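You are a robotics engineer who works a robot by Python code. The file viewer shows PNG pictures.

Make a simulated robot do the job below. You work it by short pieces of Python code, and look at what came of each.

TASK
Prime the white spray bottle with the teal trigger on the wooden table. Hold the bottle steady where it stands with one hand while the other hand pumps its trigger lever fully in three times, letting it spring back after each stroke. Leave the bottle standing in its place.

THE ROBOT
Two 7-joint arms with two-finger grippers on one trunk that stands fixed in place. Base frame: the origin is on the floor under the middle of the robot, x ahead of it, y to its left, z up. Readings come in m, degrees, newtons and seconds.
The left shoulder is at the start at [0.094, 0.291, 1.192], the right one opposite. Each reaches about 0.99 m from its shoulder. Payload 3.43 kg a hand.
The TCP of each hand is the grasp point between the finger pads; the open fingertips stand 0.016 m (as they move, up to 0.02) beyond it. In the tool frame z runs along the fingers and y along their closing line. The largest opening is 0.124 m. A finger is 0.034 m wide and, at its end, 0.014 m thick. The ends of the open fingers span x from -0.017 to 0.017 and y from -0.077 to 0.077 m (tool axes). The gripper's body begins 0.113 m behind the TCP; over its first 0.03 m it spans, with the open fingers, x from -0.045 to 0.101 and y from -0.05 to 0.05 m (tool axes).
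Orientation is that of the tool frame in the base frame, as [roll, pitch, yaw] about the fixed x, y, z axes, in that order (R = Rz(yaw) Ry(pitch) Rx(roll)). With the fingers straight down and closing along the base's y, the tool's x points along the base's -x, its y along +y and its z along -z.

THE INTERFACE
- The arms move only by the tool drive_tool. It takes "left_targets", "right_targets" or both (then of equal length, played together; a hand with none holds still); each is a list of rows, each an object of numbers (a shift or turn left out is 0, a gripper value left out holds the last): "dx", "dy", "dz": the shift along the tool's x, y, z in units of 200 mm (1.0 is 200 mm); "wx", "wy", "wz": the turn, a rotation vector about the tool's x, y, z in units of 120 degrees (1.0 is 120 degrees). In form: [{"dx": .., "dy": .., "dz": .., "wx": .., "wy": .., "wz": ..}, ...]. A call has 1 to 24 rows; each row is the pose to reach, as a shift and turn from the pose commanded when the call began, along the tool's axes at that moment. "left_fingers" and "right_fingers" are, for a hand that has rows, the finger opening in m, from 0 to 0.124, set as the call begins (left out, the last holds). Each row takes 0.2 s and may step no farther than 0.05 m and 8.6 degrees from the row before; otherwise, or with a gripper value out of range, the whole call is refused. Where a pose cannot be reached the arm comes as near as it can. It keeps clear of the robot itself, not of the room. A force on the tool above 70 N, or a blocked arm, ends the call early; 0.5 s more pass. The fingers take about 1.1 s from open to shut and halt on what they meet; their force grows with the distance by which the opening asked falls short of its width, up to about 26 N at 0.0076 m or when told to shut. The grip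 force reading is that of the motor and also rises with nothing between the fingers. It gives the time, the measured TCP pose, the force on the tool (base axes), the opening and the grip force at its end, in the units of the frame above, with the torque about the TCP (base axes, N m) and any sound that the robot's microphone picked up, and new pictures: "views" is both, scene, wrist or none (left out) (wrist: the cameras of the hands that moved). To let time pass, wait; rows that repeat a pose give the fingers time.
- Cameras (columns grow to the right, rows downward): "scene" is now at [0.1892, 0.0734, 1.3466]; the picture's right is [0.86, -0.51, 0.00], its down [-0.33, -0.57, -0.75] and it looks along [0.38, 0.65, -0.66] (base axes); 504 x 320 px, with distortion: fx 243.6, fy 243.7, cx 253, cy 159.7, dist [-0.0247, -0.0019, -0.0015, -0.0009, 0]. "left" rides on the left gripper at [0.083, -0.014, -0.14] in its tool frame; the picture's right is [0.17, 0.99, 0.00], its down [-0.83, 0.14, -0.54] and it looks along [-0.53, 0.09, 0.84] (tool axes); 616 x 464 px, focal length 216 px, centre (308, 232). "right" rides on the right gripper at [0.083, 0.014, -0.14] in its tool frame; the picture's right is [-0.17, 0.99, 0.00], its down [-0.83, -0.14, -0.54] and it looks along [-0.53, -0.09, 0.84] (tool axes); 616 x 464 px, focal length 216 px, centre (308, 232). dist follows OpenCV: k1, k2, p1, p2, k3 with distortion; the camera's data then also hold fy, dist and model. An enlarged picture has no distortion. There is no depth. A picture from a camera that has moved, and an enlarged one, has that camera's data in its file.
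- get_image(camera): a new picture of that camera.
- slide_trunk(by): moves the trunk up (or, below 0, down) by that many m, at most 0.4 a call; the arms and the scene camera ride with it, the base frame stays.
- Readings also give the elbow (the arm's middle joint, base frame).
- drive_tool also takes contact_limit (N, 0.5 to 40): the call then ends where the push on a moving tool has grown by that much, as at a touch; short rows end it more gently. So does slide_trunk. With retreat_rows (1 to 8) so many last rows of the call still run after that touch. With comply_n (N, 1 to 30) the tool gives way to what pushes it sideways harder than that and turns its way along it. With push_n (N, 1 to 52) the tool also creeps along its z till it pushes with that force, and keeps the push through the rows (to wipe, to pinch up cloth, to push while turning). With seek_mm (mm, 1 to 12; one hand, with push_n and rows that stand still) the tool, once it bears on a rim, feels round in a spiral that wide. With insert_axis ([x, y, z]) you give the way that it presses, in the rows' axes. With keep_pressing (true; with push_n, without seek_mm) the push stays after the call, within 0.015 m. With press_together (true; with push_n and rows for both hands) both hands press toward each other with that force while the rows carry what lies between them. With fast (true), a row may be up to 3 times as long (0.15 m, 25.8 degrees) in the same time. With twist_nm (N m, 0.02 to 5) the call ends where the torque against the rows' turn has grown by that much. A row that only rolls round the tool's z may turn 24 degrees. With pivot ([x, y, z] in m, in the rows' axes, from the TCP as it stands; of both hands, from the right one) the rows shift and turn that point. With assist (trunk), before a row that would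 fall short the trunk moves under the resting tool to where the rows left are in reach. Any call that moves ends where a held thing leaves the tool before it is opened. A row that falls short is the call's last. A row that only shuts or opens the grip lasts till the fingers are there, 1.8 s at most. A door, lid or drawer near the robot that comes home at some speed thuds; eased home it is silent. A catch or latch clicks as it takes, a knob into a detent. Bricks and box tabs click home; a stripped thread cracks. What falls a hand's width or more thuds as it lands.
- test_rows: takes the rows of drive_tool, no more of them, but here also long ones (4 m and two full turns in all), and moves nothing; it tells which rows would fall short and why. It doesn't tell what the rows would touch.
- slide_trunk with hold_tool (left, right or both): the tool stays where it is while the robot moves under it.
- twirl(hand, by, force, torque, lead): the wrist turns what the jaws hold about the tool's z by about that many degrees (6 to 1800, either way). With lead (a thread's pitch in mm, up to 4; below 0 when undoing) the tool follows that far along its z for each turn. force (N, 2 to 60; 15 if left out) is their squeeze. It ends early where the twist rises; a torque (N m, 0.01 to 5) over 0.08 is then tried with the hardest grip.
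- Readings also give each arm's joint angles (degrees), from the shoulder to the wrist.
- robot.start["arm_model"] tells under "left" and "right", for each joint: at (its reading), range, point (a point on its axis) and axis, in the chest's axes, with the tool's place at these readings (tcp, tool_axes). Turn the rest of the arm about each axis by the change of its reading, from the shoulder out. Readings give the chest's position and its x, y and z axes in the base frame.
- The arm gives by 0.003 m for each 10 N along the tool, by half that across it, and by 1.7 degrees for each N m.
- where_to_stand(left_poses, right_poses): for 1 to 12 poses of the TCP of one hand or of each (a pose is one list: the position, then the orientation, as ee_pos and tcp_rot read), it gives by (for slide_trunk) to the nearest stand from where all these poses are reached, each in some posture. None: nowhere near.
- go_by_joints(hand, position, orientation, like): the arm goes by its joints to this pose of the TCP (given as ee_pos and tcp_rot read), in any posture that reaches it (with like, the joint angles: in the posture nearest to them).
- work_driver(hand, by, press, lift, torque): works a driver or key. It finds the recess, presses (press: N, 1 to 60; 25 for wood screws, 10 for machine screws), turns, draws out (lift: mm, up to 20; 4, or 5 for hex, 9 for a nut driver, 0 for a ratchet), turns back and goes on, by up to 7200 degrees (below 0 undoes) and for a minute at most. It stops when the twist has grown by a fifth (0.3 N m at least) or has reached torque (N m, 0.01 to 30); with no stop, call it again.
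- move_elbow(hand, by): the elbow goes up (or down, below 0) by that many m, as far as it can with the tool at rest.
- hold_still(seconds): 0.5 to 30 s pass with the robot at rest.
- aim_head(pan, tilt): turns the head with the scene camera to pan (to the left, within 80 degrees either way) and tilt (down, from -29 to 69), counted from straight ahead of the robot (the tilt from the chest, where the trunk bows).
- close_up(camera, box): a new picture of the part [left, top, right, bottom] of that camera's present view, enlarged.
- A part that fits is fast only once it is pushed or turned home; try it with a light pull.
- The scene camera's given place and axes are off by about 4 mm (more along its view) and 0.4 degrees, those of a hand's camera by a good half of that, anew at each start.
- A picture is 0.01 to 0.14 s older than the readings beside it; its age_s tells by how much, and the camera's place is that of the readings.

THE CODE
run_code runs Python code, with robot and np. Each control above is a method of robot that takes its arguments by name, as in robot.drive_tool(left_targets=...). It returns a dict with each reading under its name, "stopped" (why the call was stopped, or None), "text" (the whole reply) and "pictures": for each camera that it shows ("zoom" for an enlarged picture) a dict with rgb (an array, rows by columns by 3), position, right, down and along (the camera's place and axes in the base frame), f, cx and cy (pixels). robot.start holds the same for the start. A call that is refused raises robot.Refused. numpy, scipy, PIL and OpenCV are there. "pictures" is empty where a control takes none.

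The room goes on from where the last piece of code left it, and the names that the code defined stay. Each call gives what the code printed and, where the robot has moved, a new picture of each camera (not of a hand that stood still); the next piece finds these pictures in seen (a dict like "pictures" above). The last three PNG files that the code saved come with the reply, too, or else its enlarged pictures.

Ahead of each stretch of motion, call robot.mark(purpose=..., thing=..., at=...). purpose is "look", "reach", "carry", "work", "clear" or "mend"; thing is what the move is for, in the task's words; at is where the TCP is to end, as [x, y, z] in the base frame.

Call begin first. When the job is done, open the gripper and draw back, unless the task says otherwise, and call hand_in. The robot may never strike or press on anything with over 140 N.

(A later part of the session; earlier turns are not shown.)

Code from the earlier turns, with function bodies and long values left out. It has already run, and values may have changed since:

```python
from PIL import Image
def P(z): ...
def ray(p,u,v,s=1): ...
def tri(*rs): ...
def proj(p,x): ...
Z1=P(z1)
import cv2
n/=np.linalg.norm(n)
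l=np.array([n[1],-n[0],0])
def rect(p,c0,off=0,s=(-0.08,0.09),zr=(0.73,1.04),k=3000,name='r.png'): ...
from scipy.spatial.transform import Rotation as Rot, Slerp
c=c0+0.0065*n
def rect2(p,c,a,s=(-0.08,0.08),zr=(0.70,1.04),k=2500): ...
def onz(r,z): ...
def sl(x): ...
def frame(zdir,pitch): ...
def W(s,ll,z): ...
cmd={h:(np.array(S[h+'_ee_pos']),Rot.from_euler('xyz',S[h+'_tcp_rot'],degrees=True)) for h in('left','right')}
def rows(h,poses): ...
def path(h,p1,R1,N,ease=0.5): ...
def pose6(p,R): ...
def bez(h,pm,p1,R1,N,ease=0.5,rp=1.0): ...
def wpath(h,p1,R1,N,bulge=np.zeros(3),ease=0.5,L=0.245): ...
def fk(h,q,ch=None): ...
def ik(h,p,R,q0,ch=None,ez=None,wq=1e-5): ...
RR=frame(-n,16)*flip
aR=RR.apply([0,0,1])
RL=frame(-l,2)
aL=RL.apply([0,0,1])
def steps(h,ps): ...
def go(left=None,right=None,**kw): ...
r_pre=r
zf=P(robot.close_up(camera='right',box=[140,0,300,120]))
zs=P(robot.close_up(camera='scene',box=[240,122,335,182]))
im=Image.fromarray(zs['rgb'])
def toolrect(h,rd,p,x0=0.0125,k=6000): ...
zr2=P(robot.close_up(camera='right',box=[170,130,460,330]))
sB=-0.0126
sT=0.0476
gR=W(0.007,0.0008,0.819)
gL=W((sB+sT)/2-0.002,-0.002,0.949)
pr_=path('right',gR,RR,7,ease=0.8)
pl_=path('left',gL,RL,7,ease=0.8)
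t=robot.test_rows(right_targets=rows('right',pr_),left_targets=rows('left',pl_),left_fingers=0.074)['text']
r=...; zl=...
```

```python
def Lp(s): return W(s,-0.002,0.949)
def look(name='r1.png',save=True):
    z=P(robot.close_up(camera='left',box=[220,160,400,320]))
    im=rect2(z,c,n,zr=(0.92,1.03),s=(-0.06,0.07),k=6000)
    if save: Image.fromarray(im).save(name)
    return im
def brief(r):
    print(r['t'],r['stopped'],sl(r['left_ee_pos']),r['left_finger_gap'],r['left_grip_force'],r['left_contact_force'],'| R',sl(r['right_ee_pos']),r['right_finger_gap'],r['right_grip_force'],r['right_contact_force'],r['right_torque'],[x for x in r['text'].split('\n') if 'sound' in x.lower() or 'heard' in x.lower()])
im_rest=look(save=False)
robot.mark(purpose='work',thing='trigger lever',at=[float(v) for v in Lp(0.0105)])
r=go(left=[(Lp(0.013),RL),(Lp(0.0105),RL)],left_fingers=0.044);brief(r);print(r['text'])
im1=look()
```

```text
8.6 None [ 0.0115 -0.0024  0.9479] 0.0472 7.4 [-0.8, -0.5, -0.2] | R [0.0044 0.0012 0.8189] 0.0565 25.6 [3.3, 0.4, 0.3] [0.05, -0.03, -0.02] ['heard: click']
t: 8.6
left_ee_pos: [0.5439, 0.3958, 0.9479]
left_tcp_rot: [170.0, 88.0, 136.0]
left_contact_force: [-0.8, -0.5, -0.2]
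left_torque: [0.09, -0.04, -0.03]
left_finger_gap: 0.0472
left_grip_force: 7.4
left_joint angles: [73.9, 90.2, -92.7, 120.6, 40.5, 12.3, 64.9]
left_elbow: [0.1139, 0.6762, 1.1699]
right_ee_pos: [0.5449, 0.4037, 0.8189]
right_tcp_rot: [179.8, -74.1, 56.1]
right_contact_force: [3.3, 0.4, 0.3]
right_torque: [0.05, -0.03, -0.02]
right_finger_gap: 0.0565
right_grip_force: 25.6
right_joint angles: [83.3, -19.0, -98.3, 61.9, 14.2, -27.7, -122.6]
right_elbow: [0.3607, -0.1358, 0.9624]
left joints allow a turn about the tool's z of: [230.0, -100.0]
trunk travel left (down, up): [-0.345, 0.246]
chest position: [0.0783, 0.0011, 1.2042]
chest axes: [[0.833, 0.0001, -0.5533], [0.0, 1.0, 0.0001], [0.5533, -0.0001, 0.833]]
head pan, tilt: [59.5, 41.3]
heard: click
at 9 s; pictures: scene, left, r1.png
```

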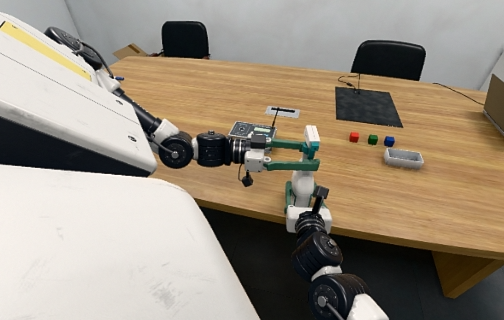

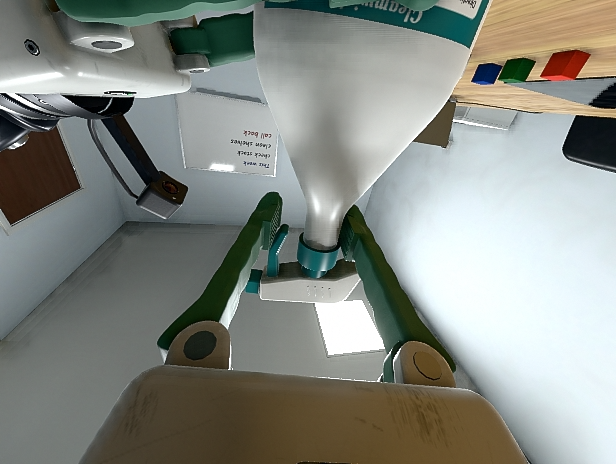

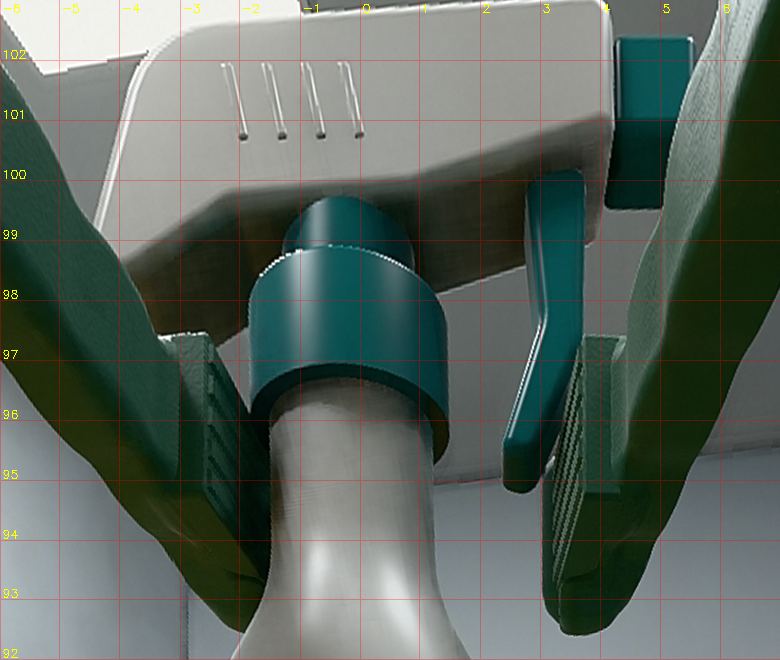

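```python
r=go(left=[cmd['left']],left_fingers=0.028);brief(r)
im2=look()
```

```text
9.8 None [ 0.0112 -0.0022  0.9476] 0.0439 25.5 [0.6, 1.1, -1.7] | R [0.0049 0.0015 0.8187] 0.0565 25.4 [-0.5, -0.8, 1.8] [0.06, -0.1, -0.01] []
at 10 s; pictures: scene, left, r1.png
```

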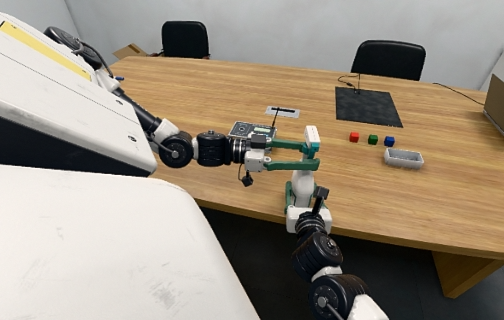

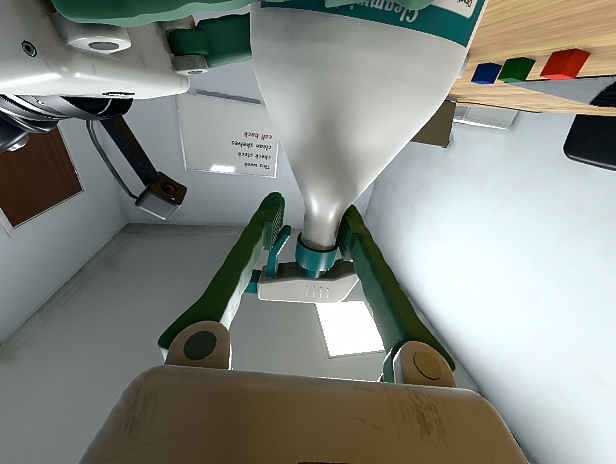

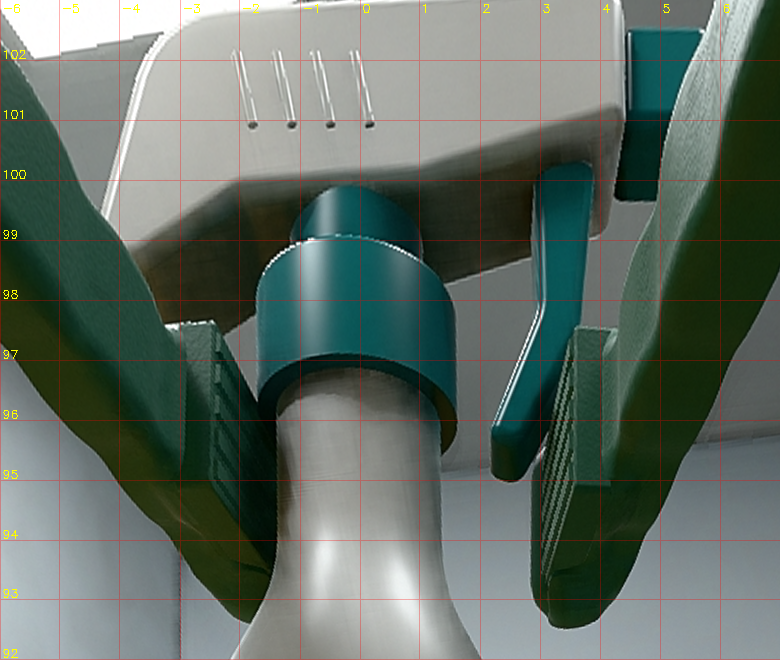

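```python
robot.mark(purpose='work',thing='trigger lever',at=[float(v) for v in Lp(0.0135)])
r=go(left=[(Lp(0.012),RL),(Lp(0.0135),RL)],left_fingers=0.076);brief(r)
im3=look(save=False)
Image.fromarray(np.hstack([im_rest,im3])).save('r1.png')
```

```text
11.4 None [ 0.0137 -0.0023  0.9496] 0.076 0.1 [0.5, -0.3, 0.5] | R [5.900e-03 4.000e-04 8.184e-01] 0.0565 25.3 [-0.7, -1.0, -0.8] [0.06, -0.05, -0.04] []
at 11 s; pictures: scene, left, r1.png
```

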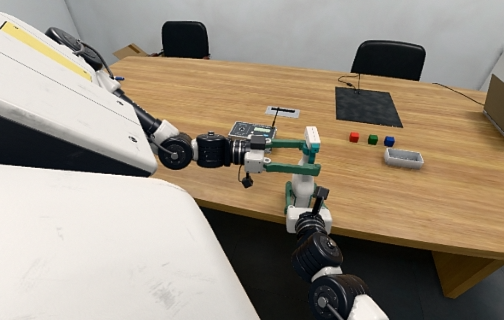

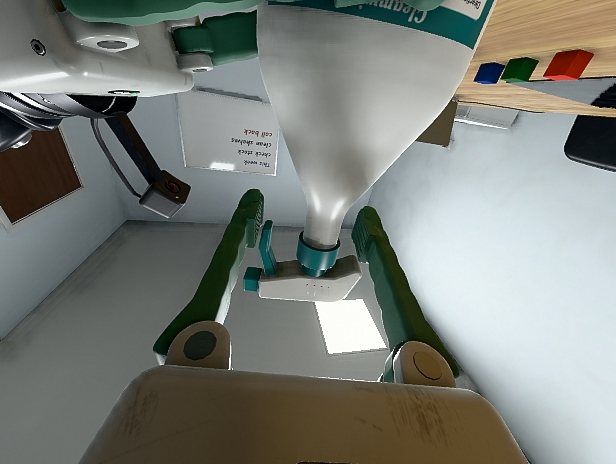

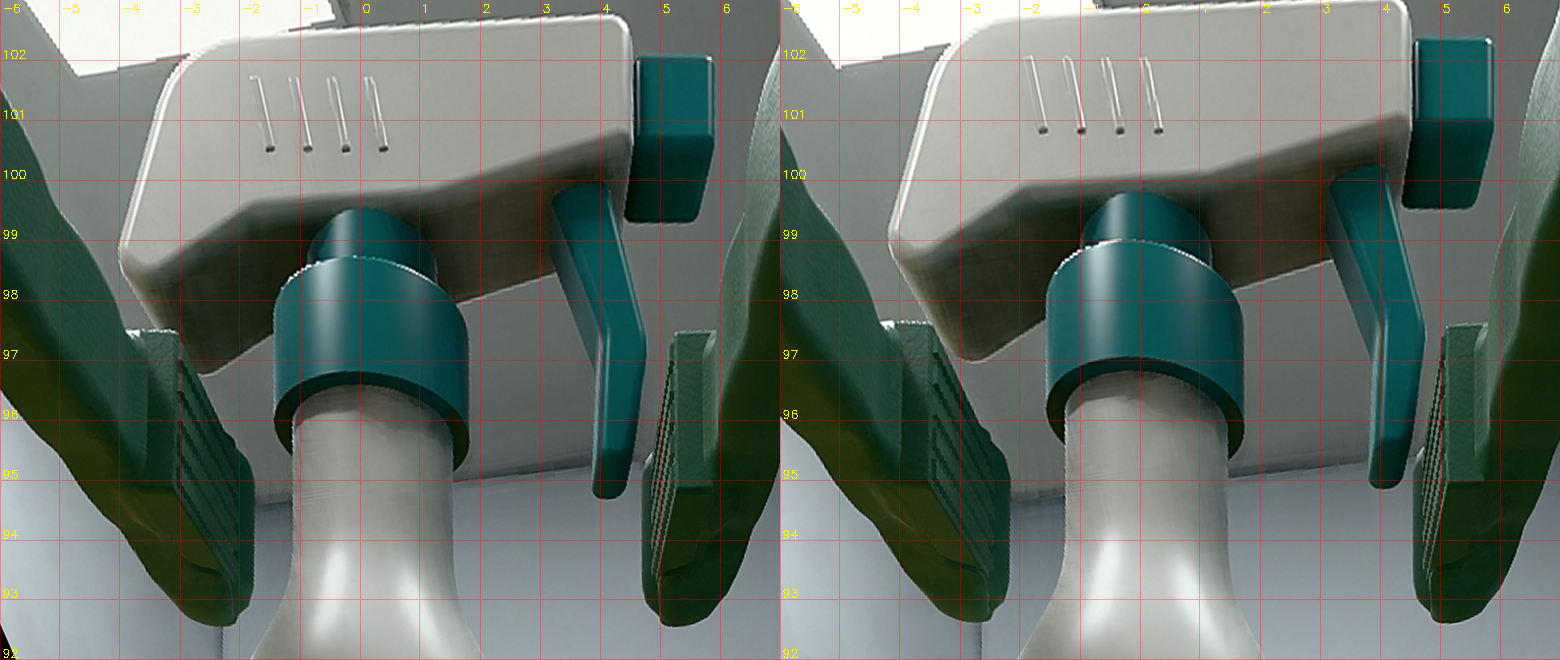

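```python
robot.mark(purpose='work',thing='trigger lever',at=[float(v) for v in Lp(0.0135)])
r=go(left=[cmd['left']],left_fingers=0.032);brief(r)
a=look(save=False)
if r['left_grip_force']>22 and r['left_finger_gap']<0.0452:
    r=go(left=[cmd['left']],left_fingers=0.076);brief(r)
b=look(save=False)
Image.fromarray(np.hstack([a,b])).save('r1.png')
```

```text
12.4 None [ 0.0125 -0.0013  0.948 ] 0.0437 25.8 [2.8, 2.5, 0.1] | R [5.800e-03 6.000e-04 8.185e-01] 0.0565 25.4 [-1.1, -2.7, 0.4] [-0.03, -0.14, 0.02] ['heard: click']
13.2 None [ 0.0144 -0.0023  0.9491] 0.0759 0.1 [-0.4, -0.2, 0.0] | R [5.500e-03 4.000e-04 8.184e-01] 0.0565 25.3 [-0.1, -0.8, 0.7] [0.07, -0.03, 0.05] []
at 13 s; pictures: scene, left, r1.png
```

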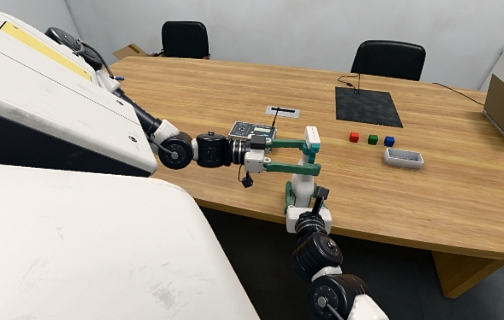

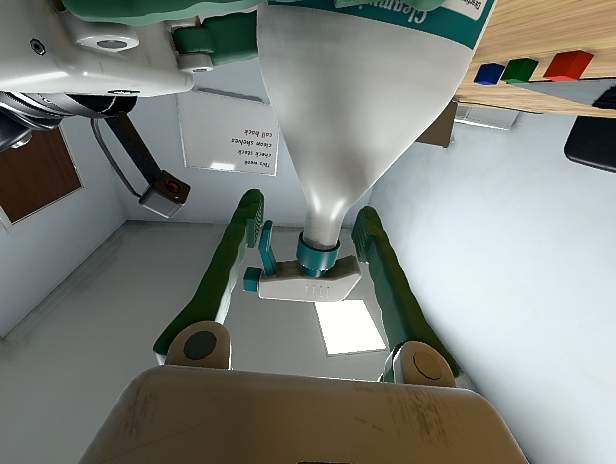

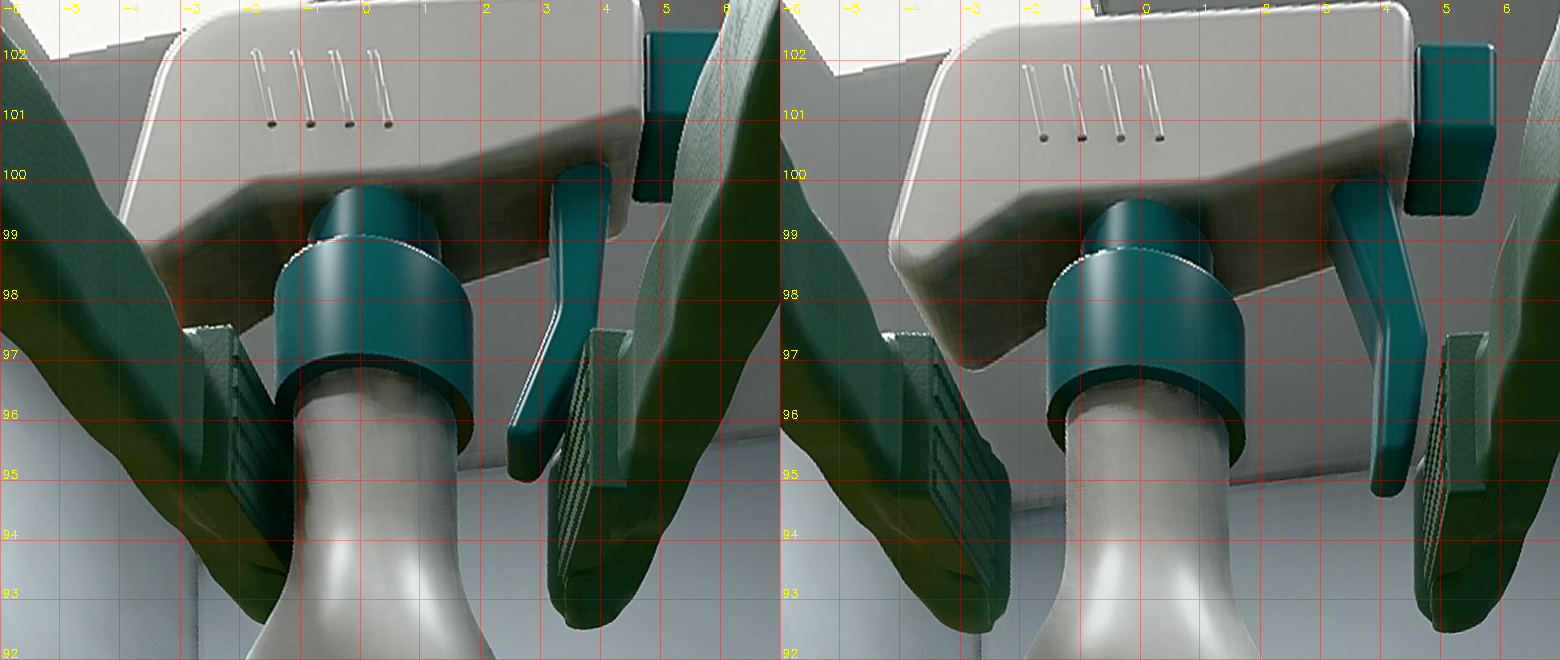

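```python
robot.mark(purpose='work',thing='trigger lever',at=[float(v) for v in Lp(0.0135)])
r=go(left=[cmd['left']],left_fingers=0.032);brief(r)
a=look(save=False)
if r['left_grip_force']>22 and r['left_finger_gap']<0.0452:
    r=go(left=[cmd['left']],left_fingers=0.076);brief(r)
b=look(save=False)
Image.fromarray(np.hstack([a,b])).save('r1.png')
outL=cmd['left'][0]-0.13*aL;outR=cmd['right'][0]-0.16*aR
print(robot.test_rows(left_targets=rows('left',path('left',outL,RL,8,0.8)),right_targets=rows('right',path('right',outR,RR,8,0.8)))['text'])
```

```text
14.2 None [ 1.02e-02 -6.00e-04  9.48e-01] 0.0436 26.0 [1.5, 1.5, 0.6] | R [5.600e-03 6.000e-04 8.185e-01] 0.0565 25.6 [-1.6, -2.2, 0.7] [-0.01, -0.12, 0.03] ['heard: click']
15.2 None [ 0.0138 -0.002   0.9492] 0.0758 0.1 [0.0, -0.6, -0.3] | R [5.500e-03 3.000e-04 8.184e-01] 0.0565 25.4 [-0.4, -0.4, 0.5] [0.09, -0.04, -0.01] []
every row is in reach
at 15 s; pictures: scene, r1.png
```

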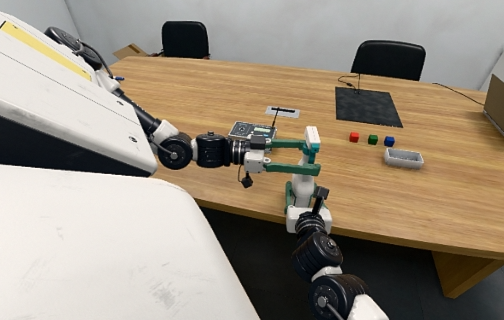

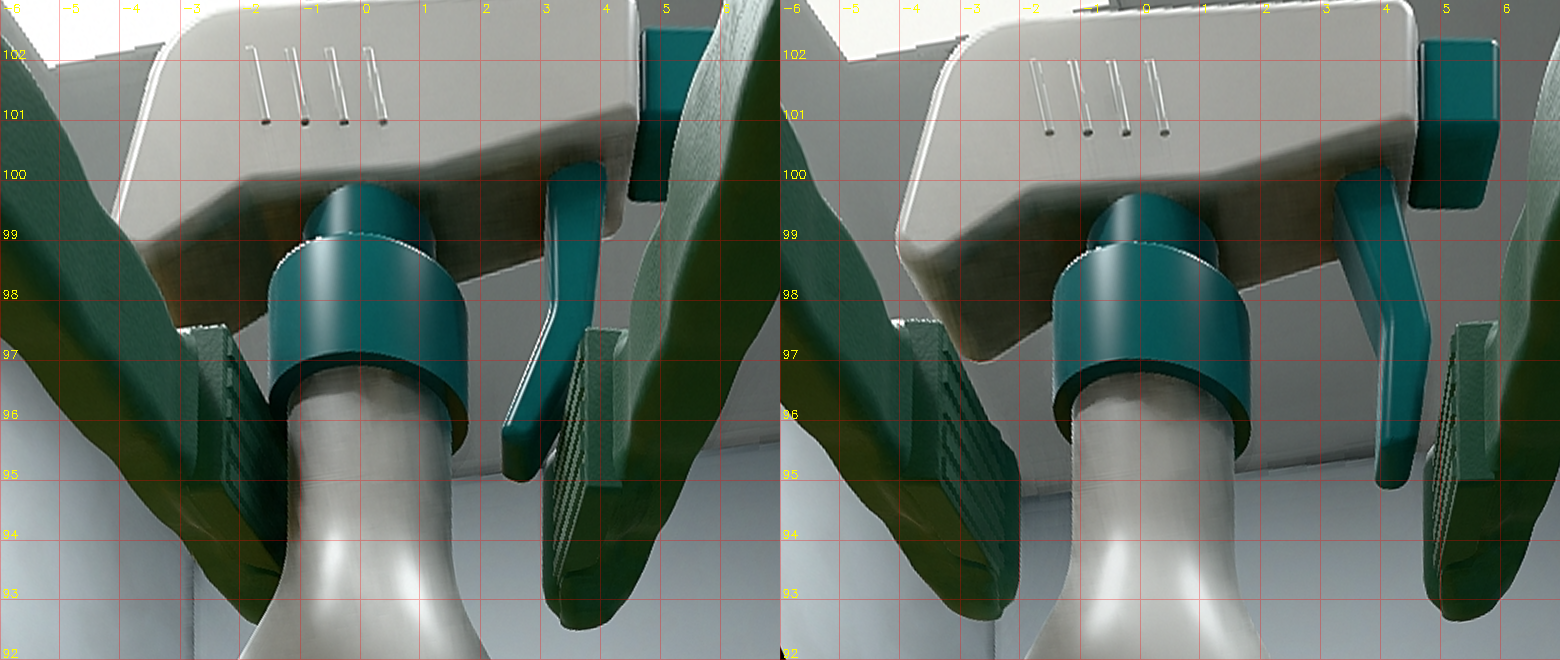

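```python
robot.mark(purpose='clear',thing='trigger lever',at=[float(v) for v in outL])
r=go(left=path('left',outL,RL,7,0.9),left_fingers=0.085);brief(r)
if not r['stopped']:
    robot.mark(purpose='clear',thing='white spray bottle',at=[float(v) for v in outR])
    r=go(right=[cmd['right']]*3+path('right',outR,RR,8,1.0),right_fingers=0.124);brief(r)
ze=P(robot.close_up(camera='scene',box=[260,115,360,225]))
Image.fromarray(np.hstack([Z1['rgb'],ze['rgb']])).save('r1.png')
```

```text
17.1 None [0.013  0.1257 0.953 ] 0.0851 0.1 [-0.1, -1.1, 0.8] | R [5.500e-03 3.000e-04 8.184e-01] 0.0565 25.8 [0.1, -1.7, 0.0] [0.04, 0.02, 0.06] []
20.6 None [0.0128 0.1252 0.953 ] 0.0851 0.1 [0.3, -0.3, 0.7] | R [ 0.1613 -0.001   0.8624] 0.1241 0.0 [0.7, 0.0, -0.2] [0.01, 0.02, -0.02] []
at 21 s; pictures: scene, right, left, r1.png
```

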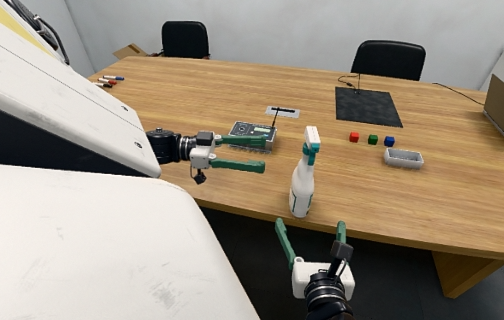

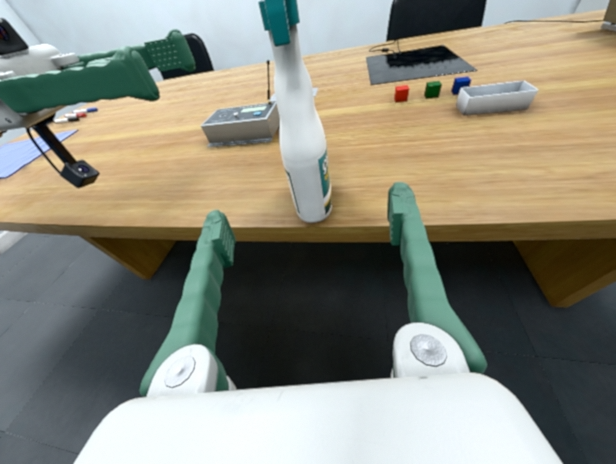

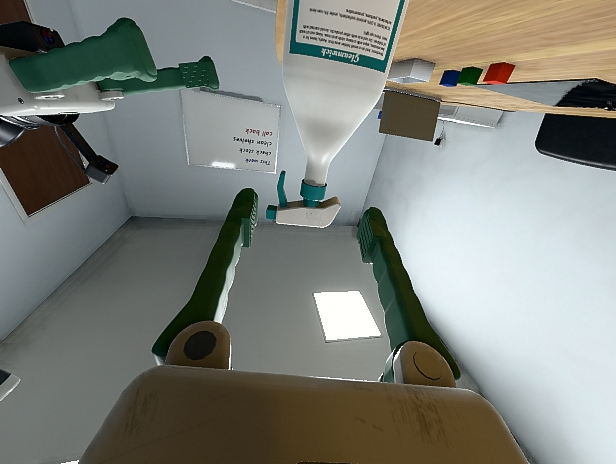

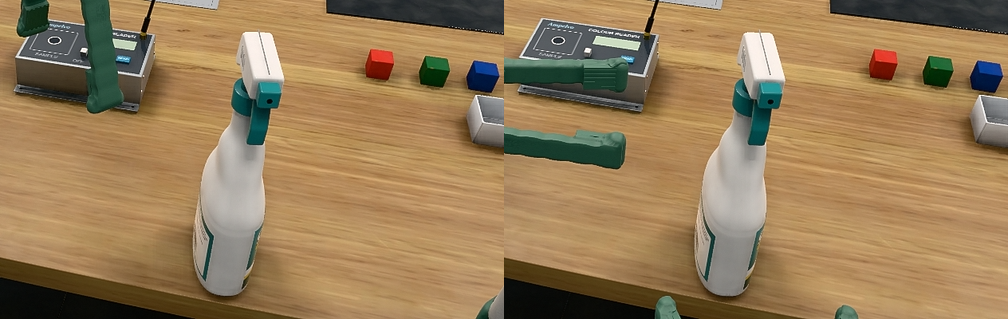

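Request:
hand_in()

```text
Handed in.
```

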